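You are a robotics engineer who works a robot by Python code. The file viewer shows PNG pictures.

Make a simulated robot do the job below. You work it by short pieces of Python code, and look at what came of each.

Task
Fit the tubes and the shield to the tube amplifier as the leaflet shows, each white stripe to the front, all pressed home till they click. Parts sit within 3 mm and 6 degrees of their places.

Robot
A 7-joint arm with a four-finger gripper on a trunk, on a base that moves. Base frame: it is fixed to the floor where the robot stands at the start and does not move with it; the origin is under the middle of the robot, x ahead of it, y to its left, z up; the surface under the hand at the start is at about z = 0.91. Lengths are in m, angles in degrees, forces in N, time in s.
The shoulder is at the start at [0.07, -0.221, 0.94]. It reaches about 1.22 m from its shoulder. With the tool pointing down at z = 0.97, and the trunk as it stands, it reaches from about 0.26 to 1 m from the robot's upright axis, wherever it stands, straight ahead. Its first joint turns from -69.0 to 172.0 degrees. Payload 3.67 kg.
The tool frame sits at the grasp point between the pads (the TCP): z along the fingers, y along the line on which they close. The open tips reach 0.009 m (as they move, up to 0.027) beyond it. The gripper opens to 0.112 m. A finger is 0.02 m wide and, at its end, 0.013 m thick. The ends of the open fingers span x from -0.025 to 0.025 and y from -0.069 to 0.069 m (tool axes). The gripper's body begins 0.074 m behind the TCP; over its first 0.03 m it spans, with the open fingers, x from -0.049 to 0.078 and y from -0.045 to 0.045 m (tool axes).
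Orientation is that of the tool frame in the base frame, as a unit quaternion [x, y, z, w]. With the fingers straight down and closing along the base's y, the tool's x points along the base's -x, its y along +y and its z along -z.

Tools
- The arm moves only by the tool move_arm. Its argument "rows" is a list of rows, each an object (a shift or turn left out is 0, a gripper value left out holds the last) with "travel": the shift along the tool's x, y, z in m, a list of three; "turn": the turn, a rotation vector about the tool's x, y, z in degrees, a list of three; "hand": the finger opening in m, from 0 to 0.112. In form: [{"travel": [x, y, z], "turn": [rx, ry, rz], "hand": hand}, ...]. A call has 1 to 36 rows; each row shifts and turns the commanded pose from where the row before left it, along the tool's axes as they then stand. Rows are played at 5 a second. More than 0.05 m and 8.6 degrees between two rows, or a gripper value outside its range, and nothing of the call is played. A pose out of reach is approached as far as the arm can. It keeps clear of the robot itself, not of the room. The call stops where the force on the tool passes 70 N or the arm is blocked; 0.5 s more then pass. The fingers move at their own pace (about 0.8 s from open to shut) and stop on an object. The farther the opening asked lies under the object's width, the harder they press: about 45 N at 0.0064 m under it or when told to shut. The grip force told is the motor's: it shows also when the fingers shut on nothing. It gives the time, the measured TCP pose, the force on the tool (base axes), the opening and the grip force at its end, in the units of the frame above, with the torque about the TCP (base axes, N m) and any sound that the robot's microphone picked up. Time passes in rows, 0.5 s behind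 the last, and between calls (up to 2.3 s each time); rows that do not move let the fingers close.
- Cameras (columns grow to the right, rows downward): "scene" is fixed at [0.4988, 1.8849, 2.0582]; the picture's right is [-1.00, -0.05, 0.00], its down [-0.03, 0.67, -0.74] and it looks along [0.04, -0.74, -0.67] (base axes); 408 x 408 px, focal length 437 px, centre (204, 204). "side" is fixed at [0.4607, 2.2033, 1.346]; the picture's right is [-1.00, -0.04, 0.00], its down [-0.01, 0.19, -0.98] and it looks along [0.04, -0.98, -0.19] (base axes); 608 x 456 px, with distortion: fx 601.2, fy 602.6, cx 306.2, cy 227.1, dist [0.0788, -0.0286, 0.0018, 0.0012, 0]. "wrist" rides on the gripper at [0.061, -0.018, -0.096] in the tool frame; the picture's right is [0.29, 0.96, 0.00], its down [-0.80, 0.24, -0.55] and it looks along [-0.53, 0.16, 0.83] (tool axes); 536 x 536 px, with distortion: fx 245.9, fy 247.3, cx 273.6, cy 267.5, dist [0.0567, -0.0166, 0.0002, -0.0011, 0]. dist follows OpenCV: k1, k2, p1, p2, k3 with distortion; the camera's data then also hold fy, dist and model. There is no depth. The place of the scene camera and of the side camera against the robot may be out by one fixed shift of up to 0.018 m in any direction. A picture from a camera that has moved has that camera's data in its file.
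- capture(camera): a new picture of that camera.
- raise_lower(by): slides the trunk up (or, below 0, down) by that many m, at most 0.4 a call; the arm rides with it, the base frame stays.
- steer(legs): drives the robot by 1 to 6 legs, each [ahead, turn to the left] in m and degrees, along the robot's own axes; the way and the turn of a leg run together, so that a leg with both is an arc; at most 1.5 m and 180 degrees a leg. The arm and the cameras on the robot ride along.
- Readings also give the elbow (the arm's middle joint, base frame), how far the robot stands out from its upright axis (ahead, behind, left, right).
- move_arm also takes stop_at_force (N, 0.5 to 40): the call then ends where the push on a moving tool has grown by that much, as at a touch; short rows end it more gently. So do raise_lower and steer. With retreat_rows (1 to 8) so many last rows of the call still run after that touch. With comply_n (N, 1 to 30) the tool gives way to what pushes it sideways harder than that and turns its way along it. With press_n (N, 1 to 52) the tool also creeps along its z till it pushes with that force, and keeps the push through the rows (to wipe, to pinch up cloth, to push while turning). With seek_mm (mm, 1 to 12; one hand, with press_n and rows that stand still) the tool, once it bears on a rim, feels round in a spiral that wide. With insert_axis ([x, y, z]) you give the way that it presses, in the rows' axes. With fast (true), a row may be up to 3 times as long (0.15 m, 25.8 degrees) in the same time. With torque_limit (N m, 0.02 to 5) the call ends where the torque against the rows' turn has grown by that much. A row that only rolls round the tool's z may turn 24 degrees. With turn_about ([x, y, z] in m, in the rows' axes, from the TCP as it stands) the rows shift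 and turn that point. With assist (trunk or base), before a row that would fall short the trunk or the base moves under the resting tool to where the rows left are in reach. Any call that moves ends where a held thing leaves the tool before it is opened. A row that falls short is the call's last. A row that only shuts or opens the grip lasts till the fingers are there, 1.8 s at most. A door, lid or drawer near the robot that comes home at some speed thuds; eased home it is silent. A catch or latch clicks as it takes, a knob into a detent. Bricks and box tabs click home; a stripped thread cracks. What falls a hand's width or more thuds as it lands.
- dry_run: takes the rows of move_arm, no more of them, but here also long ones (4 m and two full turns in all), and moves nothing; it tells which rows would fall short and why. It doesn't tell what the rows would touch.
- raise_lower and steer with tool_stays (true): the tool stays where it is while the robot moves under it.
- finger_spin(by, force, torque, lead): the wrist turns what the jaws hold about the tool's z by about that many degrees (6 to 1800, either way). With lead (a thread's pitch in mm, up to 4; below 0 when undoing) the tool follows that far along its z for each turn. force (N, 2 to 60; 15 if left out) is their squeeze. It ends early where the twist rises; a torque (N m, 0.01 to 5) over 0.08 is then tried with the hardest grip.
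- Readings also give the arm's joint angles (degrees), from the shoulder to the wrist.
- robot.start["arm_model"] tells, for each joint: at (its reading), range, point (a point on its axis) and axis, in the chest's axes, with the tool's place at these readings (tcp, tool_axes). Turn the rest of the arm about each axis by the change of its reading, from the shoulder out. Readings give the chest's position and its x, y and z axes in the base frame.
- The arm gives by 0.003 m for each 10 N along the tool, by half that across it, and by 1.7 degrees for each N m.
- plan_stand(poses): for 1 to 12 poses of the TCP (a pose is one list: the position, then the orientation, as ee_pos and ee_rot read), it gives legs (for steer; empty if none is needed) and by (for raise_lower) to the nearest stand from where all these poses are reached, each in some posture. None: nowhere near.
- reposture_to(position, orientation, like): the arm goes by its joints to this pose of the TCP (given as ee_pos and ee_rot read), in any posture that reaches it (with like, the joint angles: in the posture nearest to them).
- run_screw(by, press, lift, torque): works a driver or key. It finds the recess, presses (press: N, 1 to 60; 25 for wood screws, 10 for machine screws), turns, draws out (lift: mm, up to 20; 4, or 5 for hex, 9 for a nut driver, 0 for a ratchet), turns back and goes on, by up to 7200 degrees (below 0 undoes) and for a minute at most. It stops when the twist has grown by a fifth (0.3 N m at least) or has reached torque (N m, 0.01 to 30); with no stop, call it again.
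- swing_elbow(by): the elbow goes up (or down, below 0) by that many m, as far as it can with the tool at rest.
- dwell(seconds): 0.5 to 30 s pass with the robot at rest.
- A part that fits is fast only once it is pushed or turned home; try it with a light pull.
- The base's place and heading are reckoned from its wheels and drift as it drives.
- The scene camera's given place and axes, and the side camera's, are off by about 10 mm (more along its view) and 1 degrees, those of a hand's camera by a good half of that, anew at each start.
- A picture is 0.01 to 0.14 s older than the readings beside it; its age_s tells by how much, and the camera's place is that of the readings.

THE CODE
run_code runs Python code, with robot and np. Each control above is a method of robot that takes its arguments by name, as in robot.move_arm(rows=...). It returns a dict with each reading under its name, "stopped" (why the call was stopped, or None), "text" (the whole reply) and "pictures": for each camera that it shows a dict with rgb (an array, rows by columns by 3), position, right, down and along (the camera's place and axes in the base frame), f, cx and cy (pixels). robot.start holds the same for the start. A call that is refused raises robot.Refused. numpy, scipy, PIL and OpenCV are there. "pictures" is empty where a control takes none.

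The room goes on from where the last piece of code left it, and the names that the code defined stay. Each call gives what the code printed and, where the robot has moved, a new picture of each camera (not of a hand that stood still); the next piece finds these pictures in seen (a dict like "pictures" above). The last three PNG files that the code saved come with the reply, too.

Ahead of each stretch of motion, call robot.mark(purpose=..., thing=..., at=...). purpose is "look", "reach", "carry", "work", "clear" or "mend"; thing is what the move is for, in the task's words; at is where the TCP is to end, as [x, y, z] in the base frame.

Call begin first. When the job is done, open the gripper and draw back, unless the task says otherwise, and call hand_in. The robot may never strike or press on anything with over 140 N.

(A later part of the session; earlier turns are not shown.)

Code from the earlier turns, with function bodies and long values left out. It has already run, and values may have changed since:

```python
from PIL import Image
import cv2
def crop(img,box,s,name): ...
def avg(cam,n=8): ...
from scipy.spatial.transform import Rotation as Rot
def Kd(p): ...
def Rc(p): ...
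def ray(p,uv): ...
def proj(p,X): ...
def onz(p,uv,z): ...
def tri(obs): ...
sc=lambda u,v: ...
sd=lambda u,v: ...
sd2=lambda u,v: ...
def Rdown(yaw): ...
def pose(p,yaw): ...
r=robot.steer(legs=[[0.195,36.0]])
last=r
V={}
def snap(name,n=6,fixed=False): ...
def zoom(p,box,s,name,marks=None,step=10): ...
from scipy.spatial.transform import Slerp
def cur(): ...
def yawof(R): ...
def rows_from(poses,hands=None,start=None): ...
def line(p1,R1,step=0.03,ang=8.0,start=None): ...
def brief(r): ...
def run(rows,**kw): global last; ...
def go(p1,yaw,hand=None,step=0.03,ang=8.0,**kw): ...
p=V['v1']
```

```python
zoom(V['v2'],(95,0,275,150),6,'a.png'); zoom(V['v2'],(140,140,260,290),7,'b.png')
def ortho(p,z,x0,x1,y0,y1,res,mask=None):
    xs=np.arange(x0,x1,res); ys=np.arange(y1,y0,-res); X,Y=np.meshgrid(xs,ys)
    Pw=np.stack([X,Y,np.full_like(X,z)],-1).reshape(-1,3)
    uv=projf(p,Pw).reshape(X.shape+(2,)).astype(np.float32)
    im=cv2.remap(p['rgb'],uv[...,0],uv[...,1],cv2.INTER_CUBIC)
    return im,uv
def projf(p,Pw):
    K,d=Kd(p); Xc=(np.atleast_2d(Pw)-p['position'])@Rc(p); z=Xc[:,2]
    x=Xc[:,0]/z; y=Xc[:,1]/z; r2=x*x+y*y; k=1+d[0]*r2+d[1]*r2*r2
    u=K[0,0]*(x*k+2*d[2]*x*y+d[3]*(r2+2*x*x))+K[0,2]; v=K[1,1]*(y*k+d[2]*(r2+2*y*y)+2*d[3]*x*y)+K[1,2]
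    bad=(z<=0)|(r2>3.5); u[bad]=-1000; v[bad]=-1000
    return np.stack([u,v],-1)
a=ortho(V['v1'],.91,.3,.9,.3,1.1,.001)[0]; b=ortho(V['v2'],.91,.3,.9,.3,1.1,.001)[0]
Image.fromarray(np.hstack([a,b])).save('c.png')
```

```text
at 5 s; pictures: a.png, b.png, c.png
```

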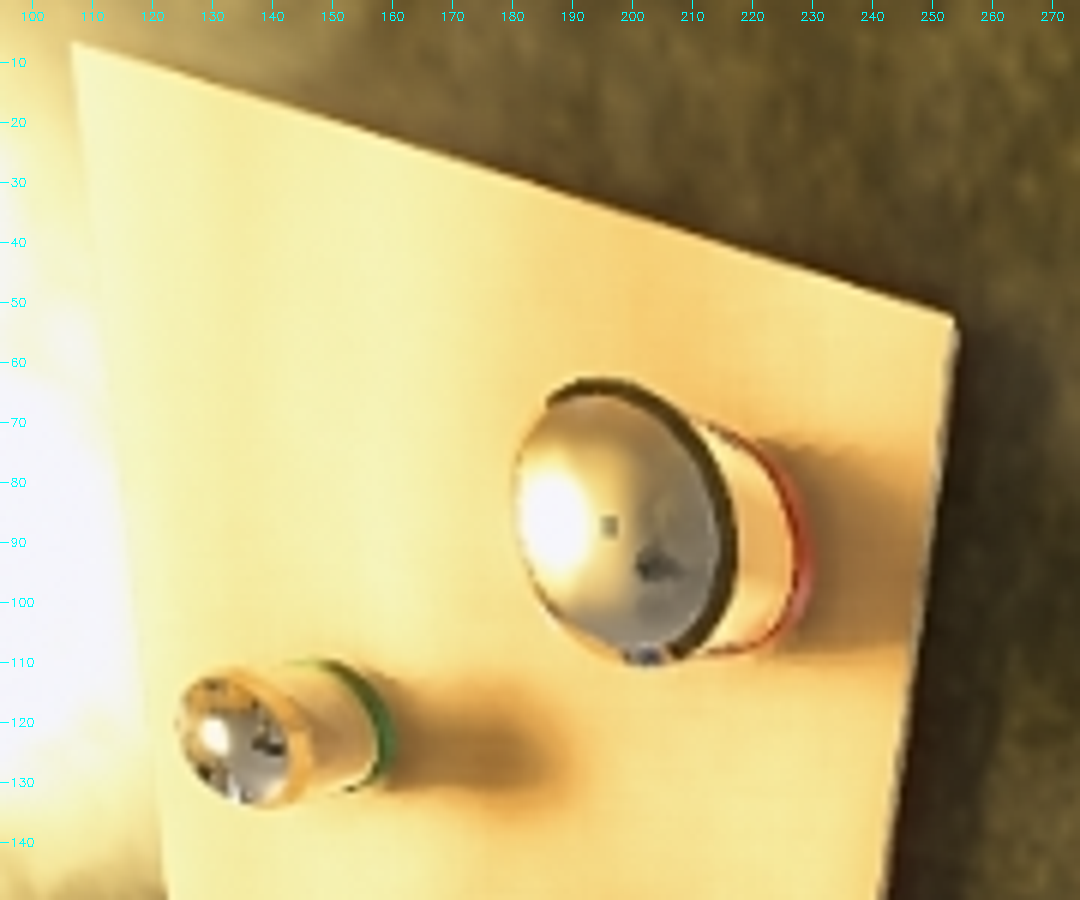

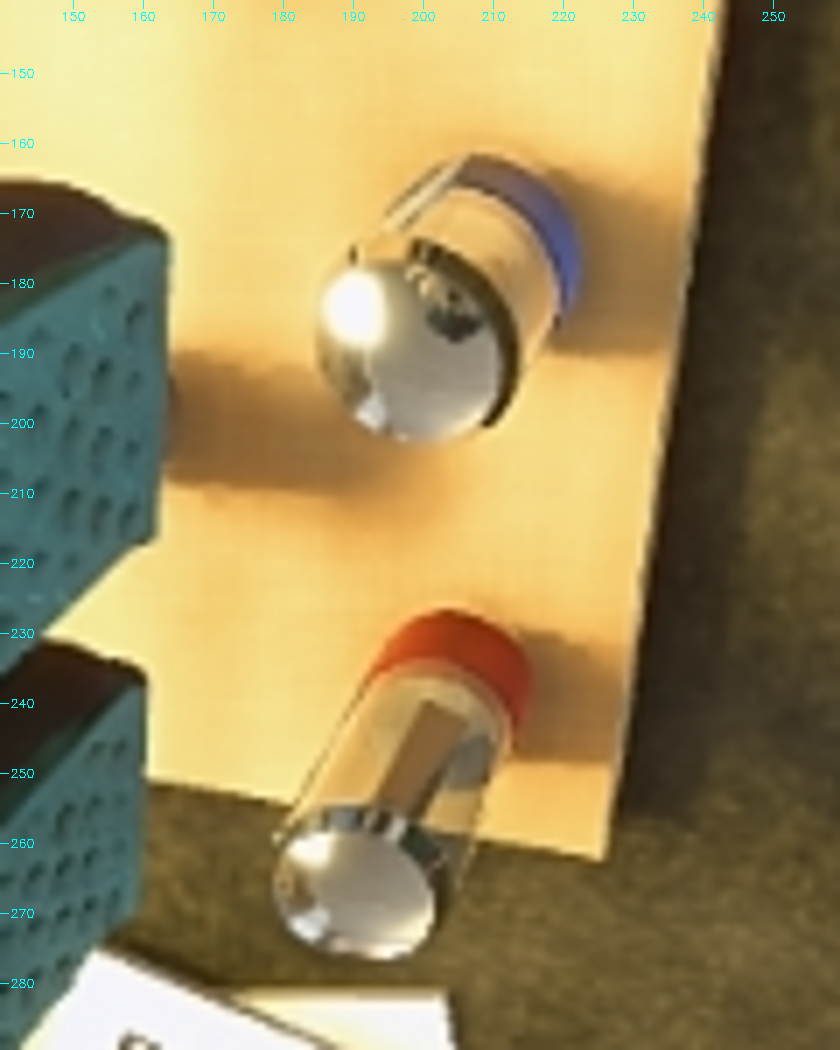

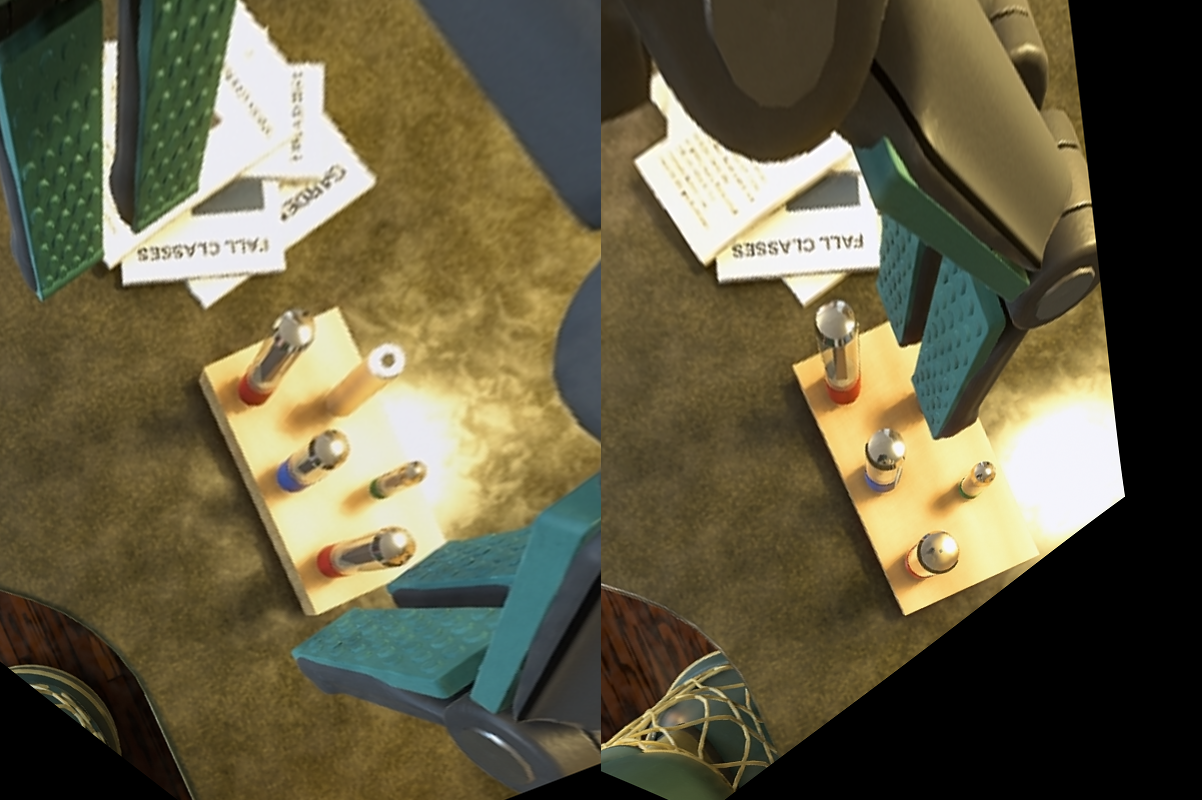

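```python
man={'rA':{'v1':(172,201),'v2':(253.5,52.7)},'rB':{'v1':(307.7,263),'v2':(226,262.3)},'rD':{'v1':(159.5,268),'v2':(106.5,6.7)},
'blue':{'v1':(234.3,267.8),'v2':(199,188)},'red1':{'v1':(175.2,251.8),'v2':(198.8,86.6)},'red2':{'v1':(283,295.5),'v2':(191,265.7)},'green':{'v1':(197,281),'v2':(135.5,122.6)}}
for k,o in man.items(): print(k,*tri([(V[n],uv) for n,uv in o.items()]))
def cyl_hit(p,uv,c,rad):
    v=ray(p,uv); o=p['position']; d=o[:2]-np.array(c[:2]); a=v[:2]@v[:2]; b=2*d@v[:2]; cc=d@d-rad*rad; D=b*b-4*a*cc
    if D<0: return None
    X=o+v*(-b-np.sqrt(D))/(2*a); return np.degrees(np.arctan2(X[1]-c[1],X[0]-c[0])),X[2]
c=onz(V['v2'],(199,188),.995); print(c)
for uv in [(205.5,163.5),(196,172)]: print(cyl_hit(V['v2'],uv,c,.0155))
```

```text
rA [0.6001 0.4862 0.9417] [array([0.3, 0.2]), array([ 0.2, -0.6])]
rB [0.4966 0.7151 0.94  ] [array([-0., -0.]), array([-0.,  0.])]
rD [0.7237 0.5482 0.9376] [array([-2.7, -1.6]), array([-0.7,  7.3])]
blue [0.5799 0.6156 0.9953] [array([-0.2, -0.3]), array([-0.3,  0.5])]
red1 [0.6151 0.5347 1.0171] [array([-0.3, -0.2]), array([-0.2,  0.6])]
red2 [0.5432 0.6966 1.0153] [array([-0.1, -0.2]), array([-0.2,  0.3])]
green [0.6589 0.6025 0.9795] [array([-0.1, -0.1]), array([-0.1,  0.2])]
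[0.5799 0.6151 0.995 ]
(np.float64(-50.50899405131146), np.float64(0.9491199089793152))
(np.float64(-48.19381322000472), np.float64(0.9913820778463245))
at 5 s; pictures: none, as the robot has not moved
```

```python
robot.mark(purpose='reach',thing='blue tube',at=[0.580,0.615,1.06])
go([0.580,0.615,1.06],-59,hand=0.06)
p=snap('v3',fixed=True)
```

```text
time: 6.2 | ee_pos: [0.5788, 0.6141, 1.0596] | contact_force: [0.5, 0.6, 0.0] | moment: [0.02, -0.01, 0.03] | gripper_width: 0.0597 | finger_force: 0.0 | joint angles: [135.8, 2.3, 69.6, 81.5, -41.7, -83.9, -18.0] | joints allow a turn about the tool's z of: [160.0, -170.0] | yaw -59.23 z [-0.0017  0.001  -1.    ]
at 6 s; pictures: scene, wrist, side
```

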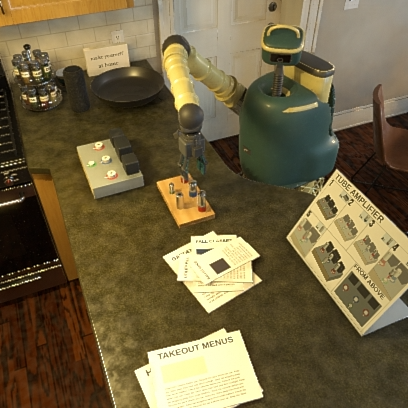

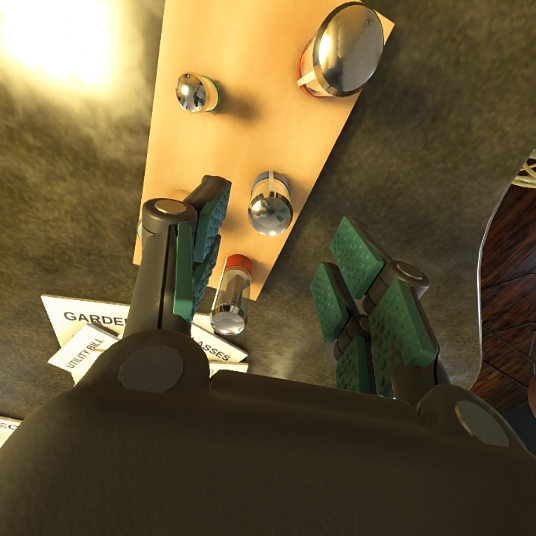

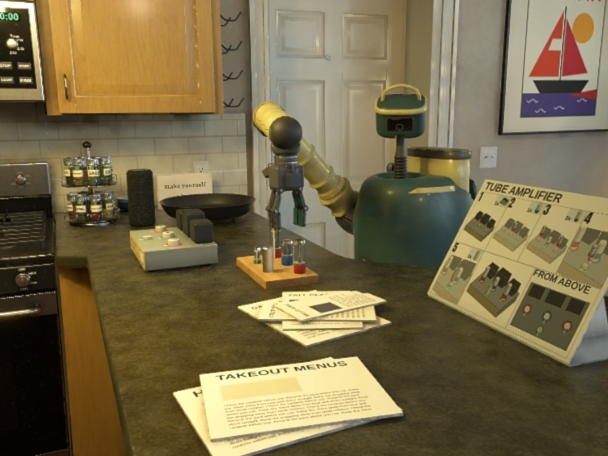

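```python
zoom(V['v3'],(170,160,320,340),6,'a.png'); zoom(V['v3'],(290,200,430,360),6,'b.png'); zoom(V['v3'],(160,0,410,130),5,'c.png')
```

```text
at 6 s; pictures: a.png, b.png, c.png
```

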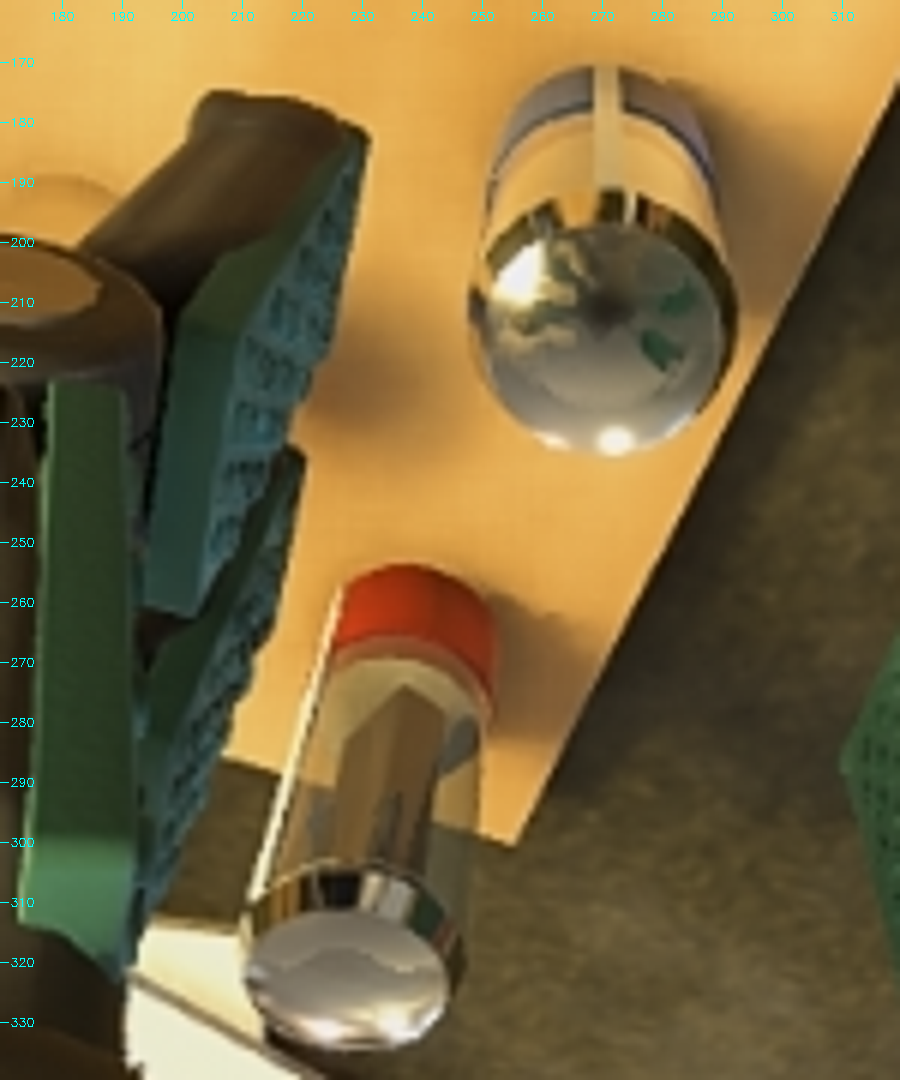

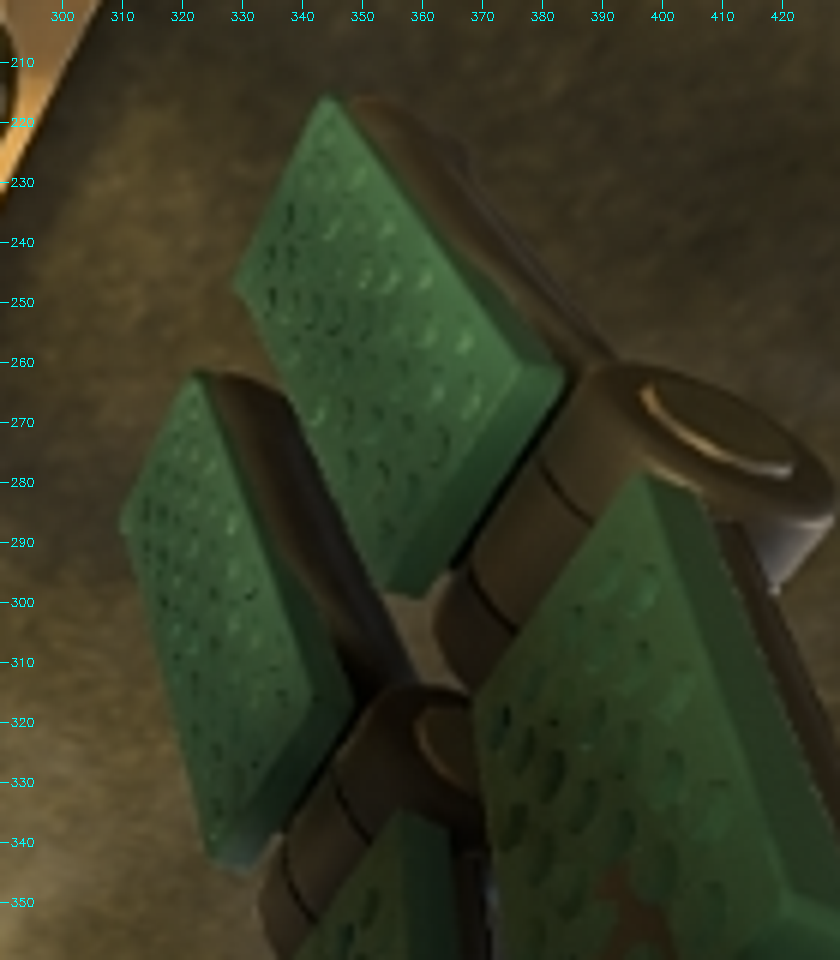

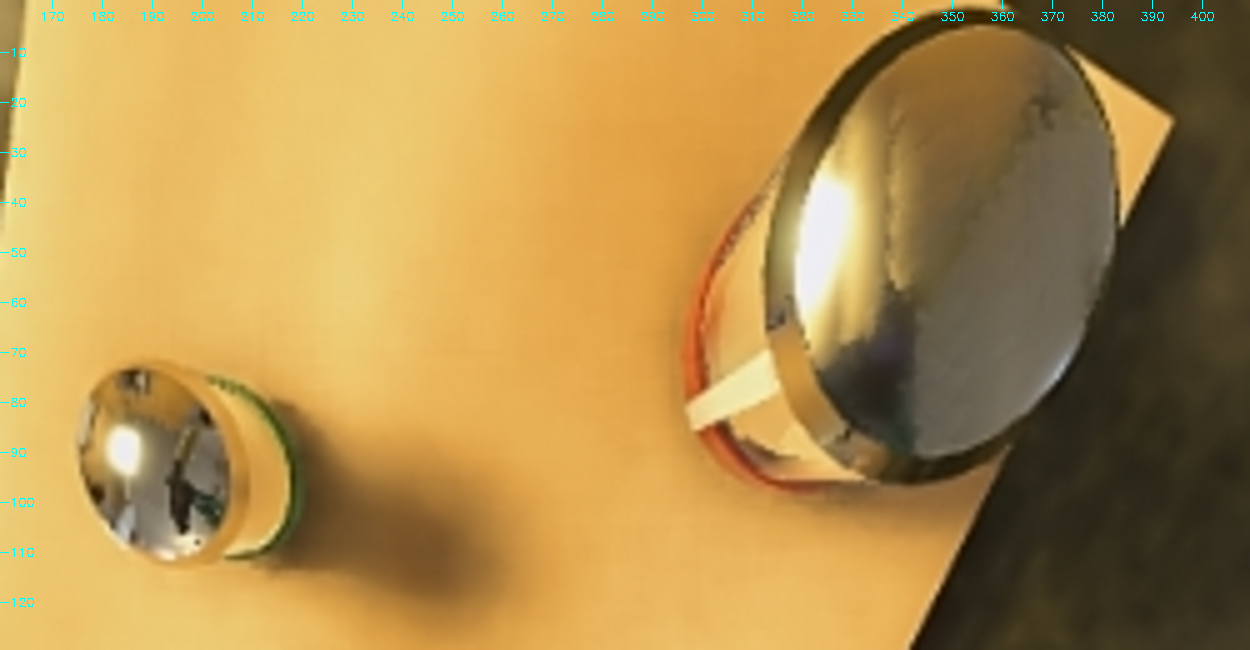

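```python
zoom(V['v1'],(70,155,180,300),7,'a.png'); zoom(V['v1'],(345,230,485,390),6,'b.png')
def grip_mask(p):
    m=np.ones((536,536),np.uint8)
    cv2.fillPoly(m,[np.array([(0,410),(60,385),(110,330),(190,320),(220,362),(400,390),(440,375),(536,400),(536,536),(0,536)])],0)
    w=p['w']
    if w>.1:
        cv2.fillPoly(m,[np.array([(0,180),(130,158),(170,165),(168,280),(150,340),(0,420)])],0); cv2.fillPoly(m,[np.array([(400,232),(536,310),(536,420),(390,410),(348,315)])],0)
    else:
        t=(w-.06)/.052; L=232-70*t; Rr=308+47*t
        cv2.fillPoly(m,[np.array([(L-100,190),(L-30,165),(L+6,172),(L-10,290),(220,370),(90,370)],int)],0); cv2.fillPoly(m,[np.array([(Rr+35,195),(Rr+130,265),(455,400),(320,400),(Rr-6,285)],int)],0)
    return m
def hp(im):
    g=np.log(cv2.cvtColor(im,cv2.COLOR_RGB2GRAY).astype(np.float32)+8)
    return cv2.GaussianBlur(g,(0,0),1.3)-cv2.GaussianBlur(g,(0,0),7)
def match(pa,pb,z,ok,box=(.25,1.3,0.0,1.1),res=.001,h=20,sr=14,thr=.75,stp=28):
    A,ua=ortho(pa,z,*box,res); B,ub=ortho(pb,z,*box,res)
    ma=cv2.remap(grip_mask(pa),ua[...,0],ua[...,1],cv2.INTER_NEAREST); mb=cv2.remap(grip_mask(pb),ub[...,0],ub[...,1],cv2.INTER_NEAREST)
    ga,gb=hp(A),hp(B); out=[]
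    for i in range(h+sr,A.shape[0]-h-sr-1,stp):
        for j in range(h+sr,A.shape[1]-h-sr-1,stp):
            X=np.array([box[0]+j*res,box[3]-i*res,z])
            if not ok(X): continue
            if ma[i-h-5:i+h+6,j-h-5:j+h+6].min()==0 or mb[i-h-5:i+h+6,j-h-5:j+h+6].min()==0: continue
            c=cv2.matchTemplate(gb[i-h-sr:i+h+sr+1,j-h-sr:j+h+sr+1],ga[i-h:i+h+1,j-h:j+h+1],cv2.TM_CCOEFF_NORMED)
            _,mx,_,(a,b)=cv2.minMaxLoc(c)
            if mx<thr or a in(0,2*sr) or b in(0,2*sr): continue
            dx=.5*(c[b,a-1]-c[b,a+1])/(c[b,a-1]-2*mx+c[b,a+1]); dy=.5*(c[b-1,a]-c[b+1,a])/(c[b-1,a]-2*mx+c[b+1,a])
            Xb=X+np.array([a-sr+dx,-(b-sr+dy),0])*res
            out.append((projf(pa,X)[0],projf(pb,Xb)[0],X,mx))
    return out
fa=np.array([np.cos(np.radians(24.5)),np.sin(np.radians(24.5))]); la=np.array([-fa[1],fa[0]])
def okc(X):
    d=X[:2]-np.array([.61,.63])
    if abs(d@fa)<.105 and abs(d@la)<.17: return False
    d=X[:2]-np.array([.94,.45])
    if abs(d@fa)<.16 and abs(d@la)<.21: return False
    if X[1]>.78 and .37<X[0]<.72: return False
    return X[:2]@fa>.61 or X[1]>.54
M={}
for a,b in [('v1','v2'),('v1','v3'),('v2','v3')]:
    M[a,b]=match(V[a],V[b],.915,okc); print(a,b,len(M[a,b]))
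```

```text
v1 v2 70
v1 v3 9
v2 v3 12
at 6 s; pictures: a.png, b.png
```

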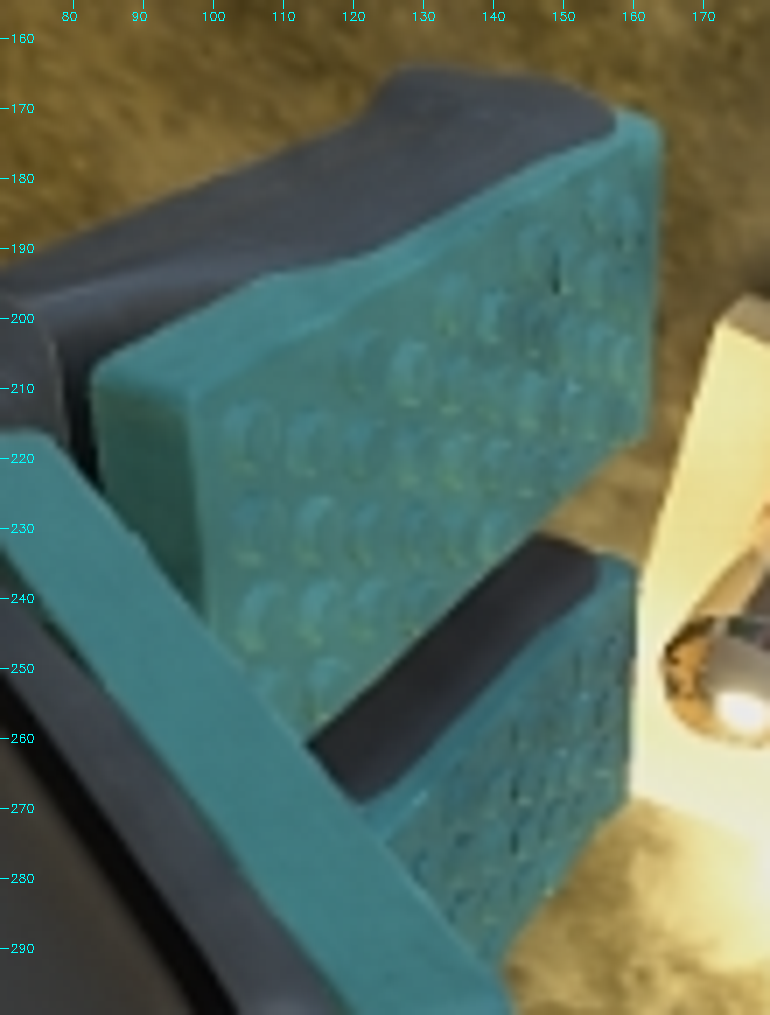

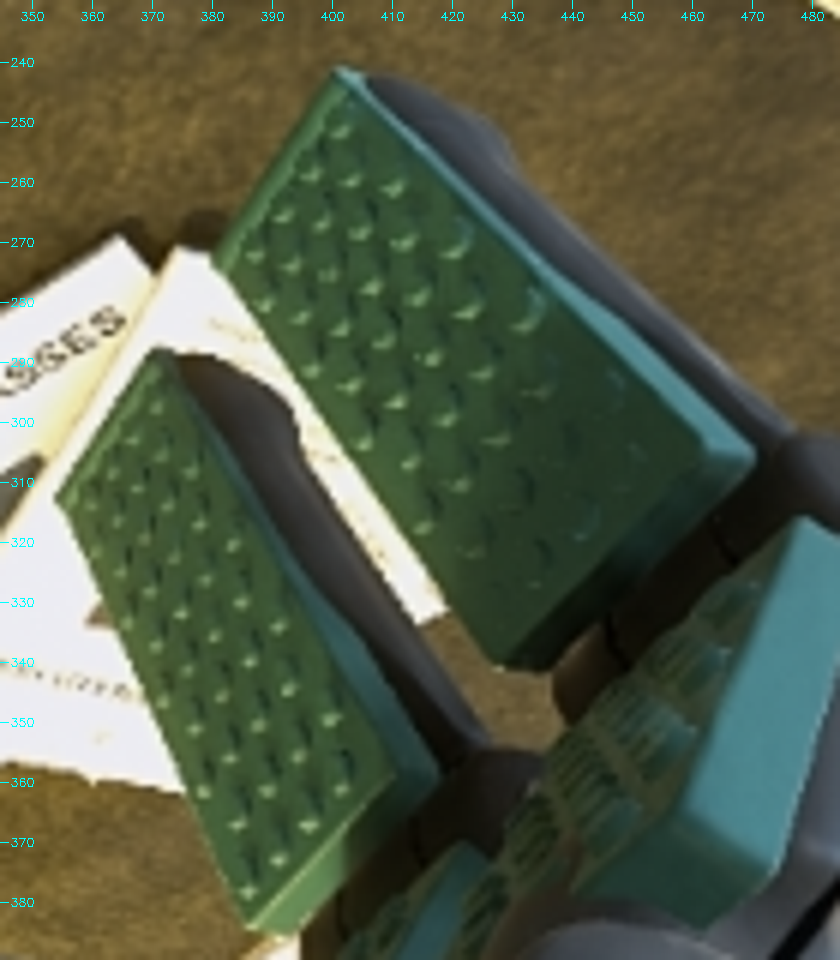

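```python
from scipy.optimize import least_squares
for k in V: print(k,V[k]['R'].T@(V[k]['position']-V[k]['ee']), np.degrees(Rot.from_matrix((V['v1']['R'].T@Rc(V['v1'])).T@(V[k]['R'].T@Rc(V[k]))).as_rotvec()))
t0=np.array([0.061,-0.018,-0.096]); Rt0=Rot.from_matrix([V[k]['R'].T@Rc(V[k]) for k in V]).mean().as_matrix()
# (opening idx, side, xcode, rear, uv)
pads=[(0,1,2,0,(401,240)),(0,1,1,0,(379.5,273.5)),(0,1,-1,0,(370.5,287.3)),(0,1,-2,0,(353.3,312.5)),(0,1,2,1,(462.5,304.5)),(0,1,1,1,(427.5,341.5)),(0,1,-1,1,(411,358)),(0,1,-2,1,(385.5,384.5)),
(0,-1,2,0,(164.3,172)),(0,-1,1,0,(162,217)),(0,-1,-1,0,(160.5,235.5)),(0,-1,-2,0,(159.3,269)),(0,-1,2,1,(97,211)),
(1,1,2,0,(344,215)),(1,1,1,0,(328.3,246.5)),(1,1,-1,0,(322,261)),(1,1,-2,0,(309.3,287)),(1,1,2,1,(376.5,260.5)),(1,1,1,1,(353.5,298.5)),(1,1,-1,1,(341.5,316.5)),(1,1,-2,1,(324,343.5)),
(1,-1,2,0,(231.5,182)),(1,-1,1,0,(224.5,218)),(1,-1,-1,0,(220.8,235.5)),(1,-1,-2,0,(215,264)),(1,-1,2,1,(209,217)),(1,-1,1,1,(202.5,262))]
man={'rA':{'v1':(172,201),'v2':(253.5,52.7),'v3':(394.3,23.5)},'rB':{'v1':(307.7,263),'v2':(226,262.3),'v3':(255.3,300.7)},
'blue':{'v1':(234.3,267.8),'v2':(199,188),'v3':(270.4,213.2)},'red1':{'v1':(175.2,251.8),'v2':(198.8,86.6)},'red2':{'v1':(283,295.5),'v2':(191,265.7),'v3':(228.5,319)},'green':{'v1':(197,281),'v2':(135.5,122.6),'v3':(192.3,92.3)}}
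def camof(k,ext,dv=None):
    p=dict(V[k]); ee=p['ee']; R=p['R']
    if dv is not None: ee=ee+dv[:3]; R=Rot.from_rotvec(dv[3:]).as_matrix()@R
    Rw=R@Rot.from_rotvec(ext[3:6]).as_matrix()@Rt0
    p['position']=ee+R@(t0+ext[:3]); p['right'],p['down'],p['along']=Rw.T; return p
def toolcam(ext,k='v1'):
    p=dict(V[k]); Rw=Rot.from_rotvec(ext[3:6]).as_matrix()@Rt0; p['position']=t0+ext[:3]; p['right'],p['down'],p['along']=Rw.T; return p
Kw,dw=Kd(V['v1'])
def nrm(uv):
    n=cv2.undistortPointsIter(np.array(uv,float).reshape(-1,1,2),Kw,dw,None,None,(3,50,1e-9))[:,0]; return np.c_[n,np.ones(len(n))]
def solve(names,usepads=True):
    def f(x):
        ext=x[:6]; zc=x[6]; z0,z1,L,xo,xi,dy=x[7:13]; dv=x[13:].reshape(-1,6)
        C={k:camof(k,ext,dv[i]) for i,k in enumerate(names)}
        res=[ext[:3]/.005,ext[3:]/.01,(dv[:,:3]/.0005).ravel(),(dv[:,3:]/.002).ravel(),[(z0-.009)/.001,(z1-.023)/.01,(L-.037)/.01,(xo-.025)/.001,(xi-.005)/.001,dy/.0007]]
        for (a,b),m in M.items():
            if not m or a not in C or b not in C: continue
            d=nrm([q[0] for q in m])@Rc(C[a]).T; X=C[a]['position']+d*((zc-C[a]['position'][2])/d[:,2])[:,None]
            res.append(((projf(C[b],X)-np.array([q[1] for q in m]))/.5).ravel())
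        for k,o in man.items():
            o={n:uv for n,uv in o.items() if n in C}
            if len(o)<2: continue
            X=tri0([(C[n],uv) for n,uv in o.items()])
            for n,uv in o.items(): res.append((projf(C[n],X)[0]-uv)/.5)
        if usepads:
            T=toolcam(ext); X=np.array([[np.sign(c)*(xo if abs(c)==2 else xi),s*((.056,.02985)[o]+dy),(z0,z1)[o]-L*re] for o,s,c,re,uv in pads])
            res.append(((projf(T,X)-np.array([q[4] for q in pads]))/1.0).ravel())
        return np.concatenate(res)
    x0=np.r_[np.zeros(6),.915,.009,.023,.037,.025,.005,0,np.zeros(6*len(names))]
    s=least_squares(f,x0,loss='soft_l1',x_scale=.001); sdv=np.sqrt(np.diag(np.linalg.pinv(s.jac.T@s.jac)))
    print('ext mm',s.x[:3]*1e3,'+-',sdv[:3]*1e3,'deg',np.degrees(s.x[3:6]),'+-',np.degrees(sdv[3:6]),'\n zc',s.x[6],'pad',s.x[7:13],'rms',np.sqrt(np.mean(s.fun**2)))
    dv=s.x[13:].reshape(-1,6)
    return s.x[:6],{k:dv[i] for i,k in enumerate(names)},s
def tri0(obs):
    A=np.zeros((3,3)); b=np.zeros(3)
    for p,uv in obs:
        v=ray(p,uv); M_=np.eye(3)-np.outer(v,v); A+=M_; b+=M_@p['position']
    return np.linalg.solve(A,b)
for up in (False,True):
    EXT,DV,s=solve(['v1','v2','v3'],up)
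    C={k:camof(k,EXT,DV[k]) for k in DV}
    for k,o in man.items(): print(k,*tri([(C[n],uv) for n,uv in o.items()]))
print(DV); print(s.fun[-2*len(pads):].reshape(-1,2).T)
```

```text
v1 [ 0.0603 -0.0172 -0.0967] [0. 0. 0.]
v2 [ 0.0616 -0.018  -0.0952] [-0.0995  0.1225  0.2114]
v3 [ 0.0611 -0.0182 -0.0973] [0.0538 0.1142 0.2974]
ext mm [ 0.5371 -3.3593  0.0108] +- [1.2332 1.4794 5.    ] deg [-0.6171  0.2124 -0.1015] +- [0.1276 0.1097 0.4674] 
 zc 0.9062373948854432 pad [0.009 0.023 0.037 0.025 0.005 0.   ] rms 0.30525219590872466
rA [0.6021 0.4851 0.9292] [array([ 0. , -0.1]), array([-0.3, -0.1]), array([0.2, 0.2])]
rB [0.4954 0.7198 0.9307] [array([ 0. , -0.2]), array([-0.5,  0. ]), array([0.3, 0.1])]
blue [0.5807 0.6169 0.9881] [array([-0.2, -0.1]), array([0.1, 0.1]), array([-0.4,  0.3])]
red1 [0.6179 0.5349 1.0074] [array([-0.1, -0.1]), array([-0.1,  0.2])]
red2 [0.5434 0.699  1.0094] [array([-0.1, -0.2]), array([ 0.1, -0.1]), array([-0.5,  0.6])]
green [0.6627 0.6049 0.9683] [array([0.1, 0. ]), array([-0. , -0.1]), array([0.1, 0. ])]
ext mm [ 0.2416 -3.3423 -3.9457] +- [0.6134 0.3857 1.3618] deg [-0.6512  0.3026  0.1009] +- [0.1078 0.1058 0.1539] 
 zc 0.9102979861894744 pad [0.0091 0.0249 0.0458 0.025  0.0052 0.0009] rms 0.5634751115801104
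rA [0.6018 0.4849 0.9332] [array([ 0. , -0.1]), array([-0.3, -0.1]), array([0.2, 0.1])]
rB [0.496  0.7198 0.9346] [array([ 0. , -0.3]), array([-0.5, -0. ]), array([0.3, 0.2])]
blue [0.5808 0.6167 0.9921] [array([-0.2, -0.1]), array([0.2, 0.1]), array([-0.4,  0.2])]
red1 [0.6178 0.5347 1.0112] [array([-0., -0.]), array([-0. ,  0.1])]
red2 [0.5439 0.6988 1.0134] [array([-0.1, -0.2]), array([ 0.1, -0.1]), array([-0.5,  0.6])]
green [0.6628 0.6045 0.9721] [array([0.1, 0.1]), array([-0. , -0.1]), array([ 0.1, -0.1])]
{'v1': array([-0.    ,  0.0002,  0.0002,  0.0002, -0.0004,  0.0015]), 'v2': array([-0.0002, -0.0001, -0.0005,  0.0021,  0.0012,  0.0001]), 'v3': array([ 0.0003, -0.0001,  0.0002, -0.0008, -0.0001, -0.0007])}
[[ 0.344   0.904   0.2347  1.2136  0.3086 -1.0041 -0.4229 -0.5306 -1.2813 -0.7968 -0.2275 -0.7313  2.6926  0.702   1.1774  0.3707  1.0339 -1.038
  -1.8923 -0.5511 -0.4876 -0.8405 -0.8898 -0.5099 -0.3836  3.9429  2.3357]
 [ 0.6355 -1.1001 -0.1203 -0.344  -0.704   0.0909  0.3799  1.2241 -0.2843 -1.4897 -0.085  -0.5914  1.7425 -0.3191 -0.2017  0.1162 -0.6917 -0.0192
   0.5038 -0.1157  1.5481 -1.1673 -0.2283 -0.5954 -0.218   0.1183  2.7272]]
at 6 s; pictures: none, as the robot has not moved
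```

```python
def circ(c,z,rad,n=48): 
    a=np.linspace(0,2*np.pi,n,endpoint=False); return np.c_[c[0]+rad*np.cos(a),c[1]+rad*np.sin(a),np.full(n,z)]
T={k:tri0([(C[n],uv) for n,uv in o.items()]) for k,o in man.items()}
def model():
    L=[]
    for k,rad in (('blue',.0158),('red1',.0158),('red2',.0158),('green',.0105)):
        L+= [circ(T[k],.934,rad),circ(T[k],T[k][2],rad)]
    return np.vstack(L)
zoom(C['v3'],(200,160,320,340),6,'a.png',projf(C['v3'],model())); zoom(C['v1'],(150,190,320,325),7,'b.png',projf(C['v1'],model())); zoom(C['v3'],(160,0,410,130),5,'c.png',projf(C['v3'],model()))
for k,v,uvs in [('blue','v3',[(270.6,172),(271,189.5)]),('blue','v2',[(205.5,163.5),(196,172)]),('red1','v3',[(298,82.7),(313.5,73.5)]),('red2','v3',[(226.3,259),(212.3,309)])]:
    for uv in uvs: print(k,v,cyl_hit(C[v],uv,T[k],.0163))
```

```text
blue v3 (np.float64(-45.26276075691763), np.float64(0.9412172875154657))
blue v3 (np.float64(-45.449622504133785), np.float64(0.9907290078947297))
blue v2 (np.float64(-53.194719865765535), np.float64(0.9466793264274305))
blue v2 (np.float64(-49.49058996491611), np.float64(0.9898847582749792))
red1 v3 (np.float64(75.94443848694007), np.float64(0.9358838799990823))
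red1 v3 (np.float64(75.68581611370887), np.float64(1.0120085557775438))
red2 v3 (np.float64(0.5030596479232448), np.float64(0.9380232476098844))
red2 v3 (np.float64(0.9107484468330921), np.float64(1.0132558446668765))
at 6 s; pictures: a.png, b.png, c.png
```

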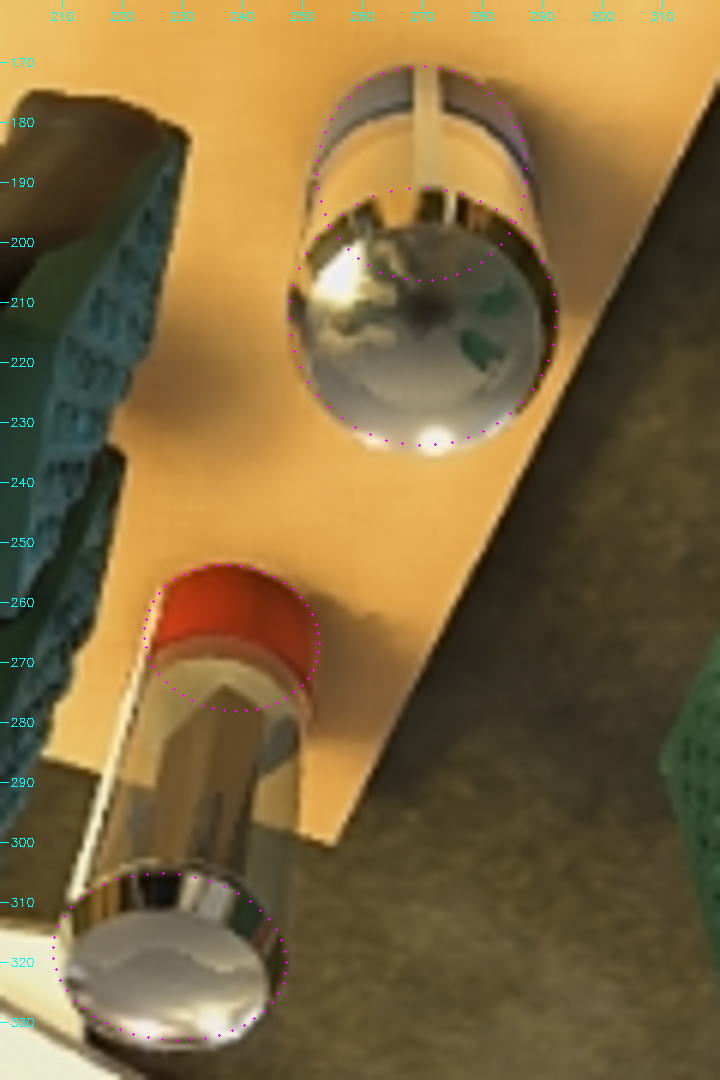

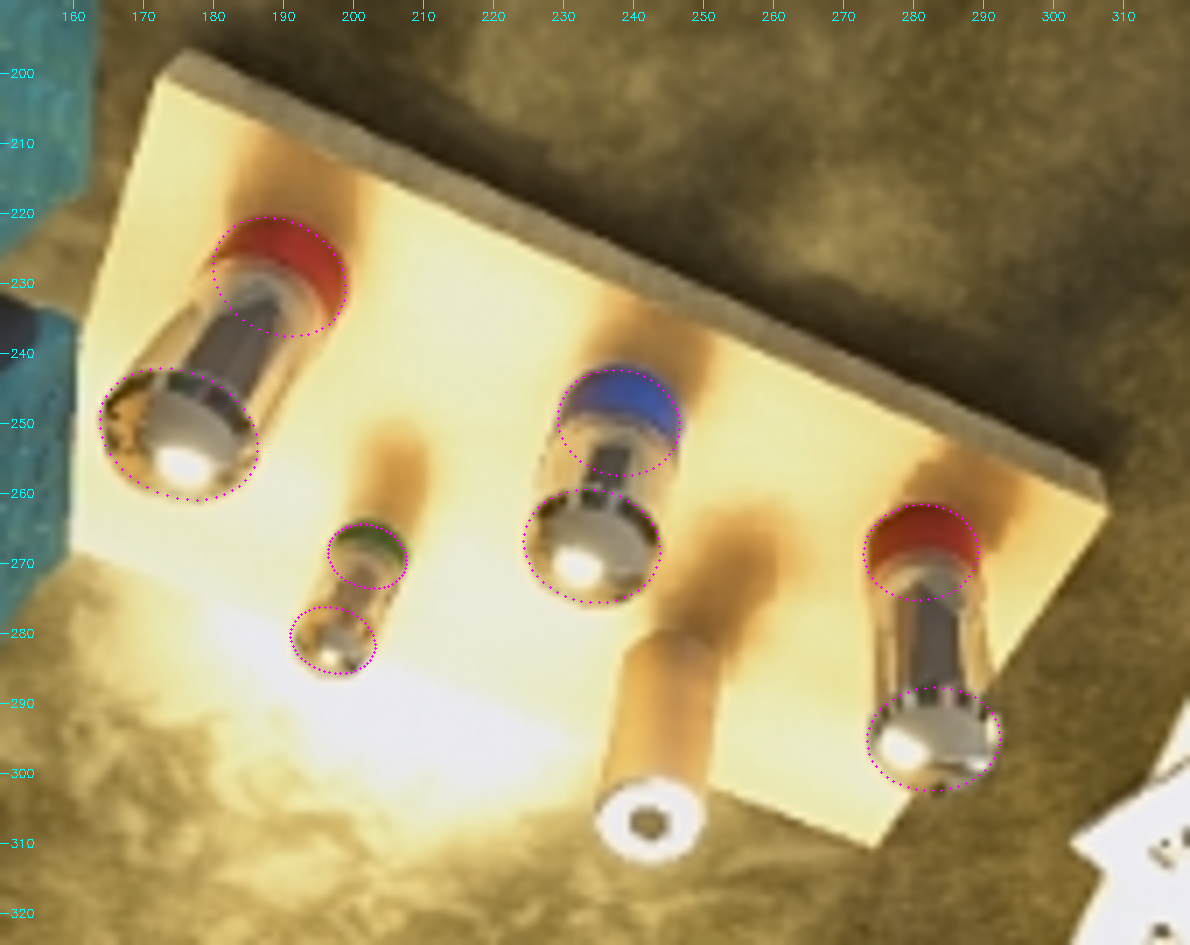

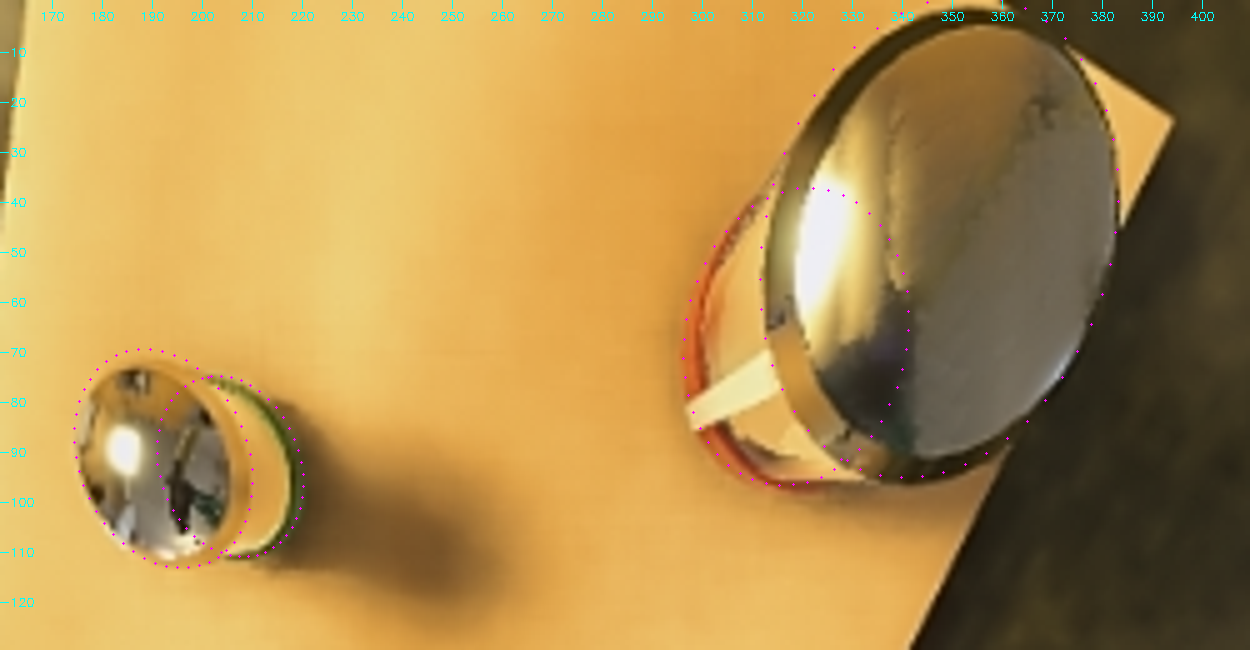

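```python
def snap(name,n=6,fixed=False):
    p=avg('wrist',n); e1=np.array(last['ee_pos']); R1=Rot.from_quat(last['ee_rot']).as_matrix()
    R2=Rc(p)@Rt0.T; e2=p['position']-R2@t0
    p['ee']=(e1+e2)/2; p['R']=Rot.from_matrix([R1,R2]).mean().as_matrix(); p['w']=last['gripper_width']; V[name]=p
    print(name,'ee',e1,'by cam',e2,'yaw',round(yawof(R1),2),round(yawof(R2),2))
    if fixed: p['side']=avg('side',4); p['scene']=avg('scene',4)
    C[name]=camof(name,EXT); return C[name]
robot.mark(purpose='reach',thing='blue tube',at=[0.5808,0.6167,0.987])
go([0.5808,0.6167,0.987],-59,hand=0.05,step=0.02)
p=snap('v4')
zoom(p,(200,160,380,340),6,'a.png',projf(p,model()))
```

```text
time: 7.4 | ee_pos: [0.5828, 0.6184, 0.9849] | contact_force: [-0.4, -0.4, 1.1] | moment: [0.01, -0.01, 0.01] | gripper_width: 0.0498 | finger_force: 0.2 | joint angles: [132.7, 2.3, 67.3, 86.0, -44.7, -77.8, -16.1] | joints allow a turn about the tool's z of: [150.0, -170.0] | yaw -59.23 z [-0.0017  0.001  -1.    ]
v4 ee [0.5828 0.6184 0.9849] by cam [0.5838 0.6175 0.9853] yaw -59.23 -59.21
at 7 s; pictures: scene, wrist, side, a.png
```

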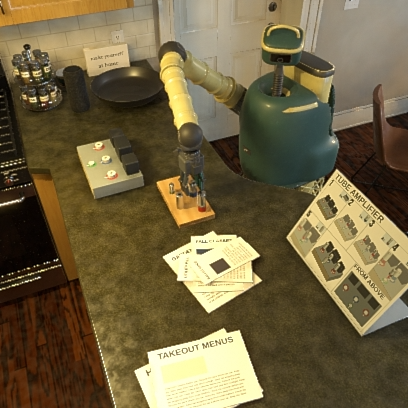

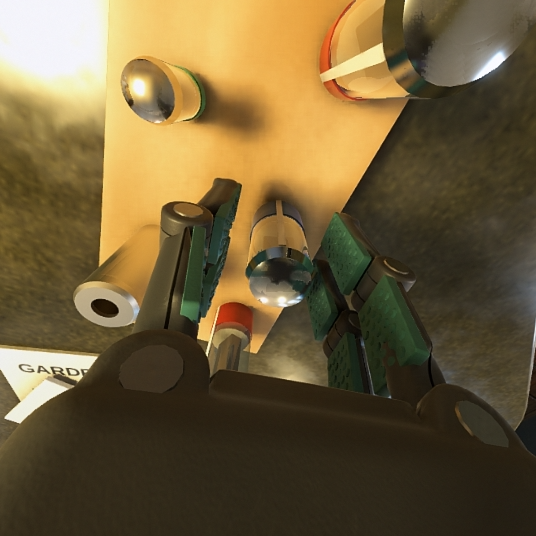

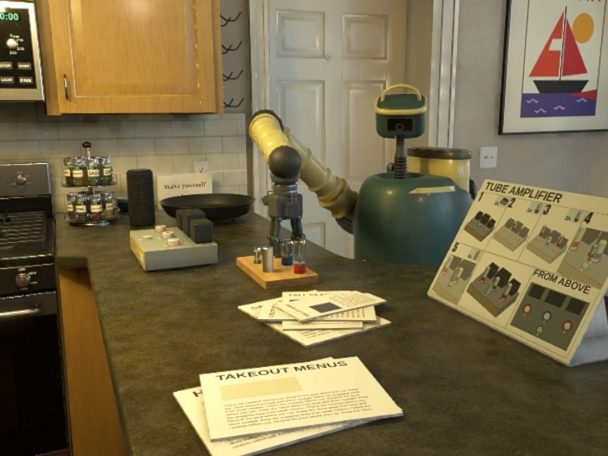

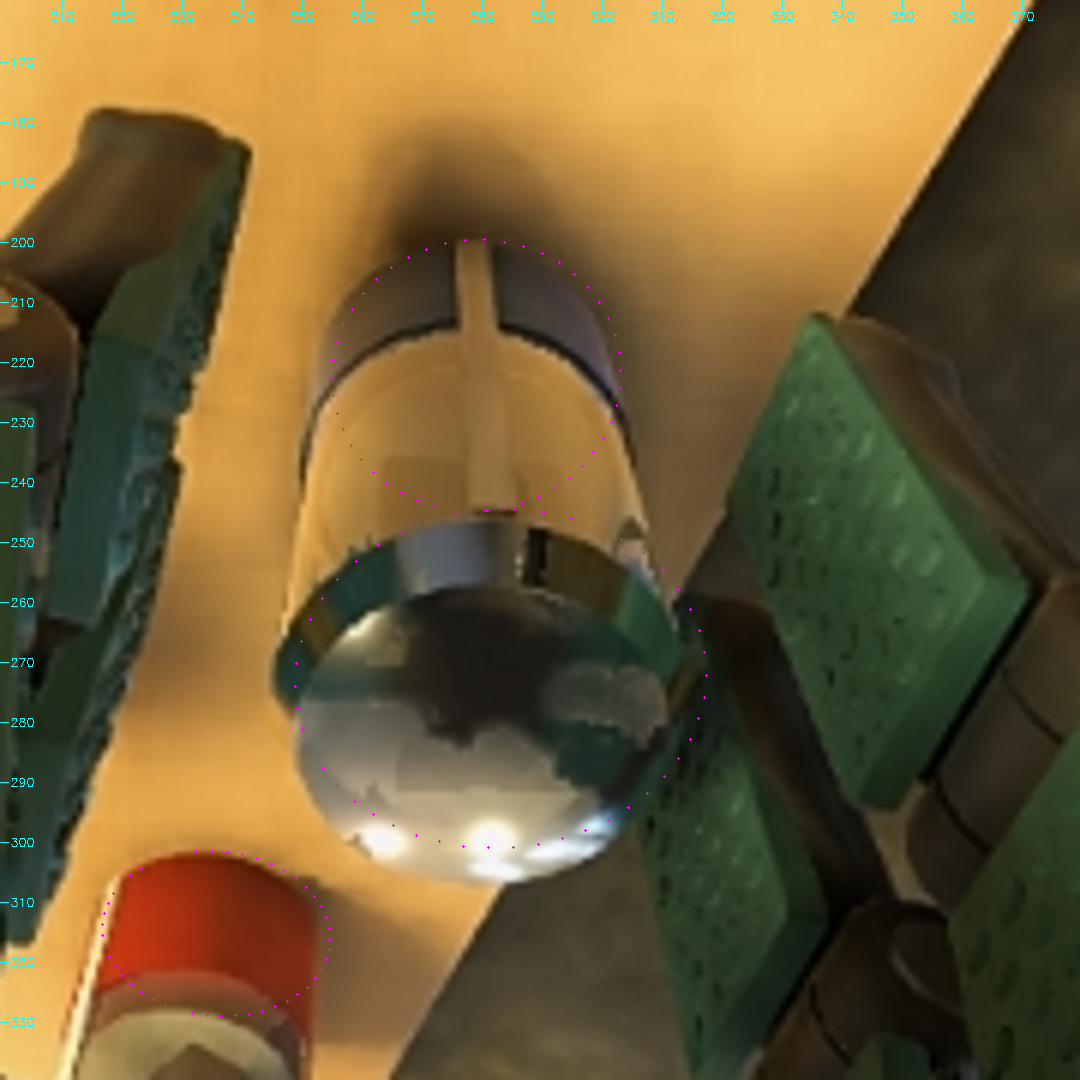

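```python
def fitcirc(p,uvs,z=None,rad=None,z0=0,r0=.0155):
    d=nrm(uvs)@Rc(p).T; o=p['position']
    def pts(zz): return o+d*((zz-o[2])/d[:,2])[:,None]
    def f(x):
        zz=z if z is not None else x[2]; rr=rad if rad is not None else x[2]
        return np.r_[(np.linalg.norm(pts(zz)[:,:2]-x[:2],axis=1)-rr)*1e3,1e-6*x[2]]
    zi=z if z is not None else z0; Q=pts(zi)[:,:2]
    a=np.linalg.lstsq(np.c_[2*Q,np.ones(len(Q))],(Q**2).sum(1),rcond=None)[0]
    s=least_squares(f,np.r_[a[:2],z0 if z is None else r0],x_scale=.001)
    return s.x,np.round(np.sqrt(np.mean(s.fun**2)),2)
TC=toolcam(EXT)
base=[(270,201),(262,205.3),(256,212.5),(288,202.3),(296,208.5)]; cap=[(246,268),(255,255),(266,248.5),(278,246),(292,248),(304,254.5),(313,266)]
print(fitcirc(TC,base,z=.0515),fitcirc(TC,base,z=.0515,rad=.016)); print(fitcirc(TC,cap,z=-.0065),fitcirc(TC,cap,rad=.016))
```

```text
(array([-0.0006,  0.0016,  0.0156]), np.float64(0.01)) (array([-0.0011,  0.0018, -0.    ]), np.float64(0.08))
(array([-0.0021,  0.0017,  0.0162]), np.float64(0.09)) (array([-0.0014,  0.0015, -0.0075]), np.float64(0.09))
at 7 s; pictures: none, as the robot has not moved
```

```python
run([{'travel':[-0.0011,0.0016,0],'hand':0.038},{'hand':0.025},{}])
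p=snap('v5'); zoom(p,(200,160,380,340),6,'a.png',projf(TC,np.vstack([circ([0,0],.0515,.016),circ([0,0],-.0075,.016)])))
```

```text
time: 8.2 | ee_pos: [0.5804, 0.6177, 0.9856] | contact_force: [-1.4, -0.7, -0.1] | mean force: [0.1, 0.57, 0.21] | moment: [-0.02, 0.03, 0.03] | gripper_width: 0.0317 | finger_force: 35.2 | joint angles: [132.9, 2.1, 67.3, 86.2, -44.8, -77.7, -16.1] | joints allow a turn about the tool's z of: [150.0, -170.0] | yaw -58.98 z [ 0.0035 -0.002  -1.    ]
v5 ee [0.5804 0.6177 0.9856] by cam [0.5815 0.6187 0.9864] yaw -58.98 -58.93
at 8 s; pictures: scene, wrist, side, a.png
```

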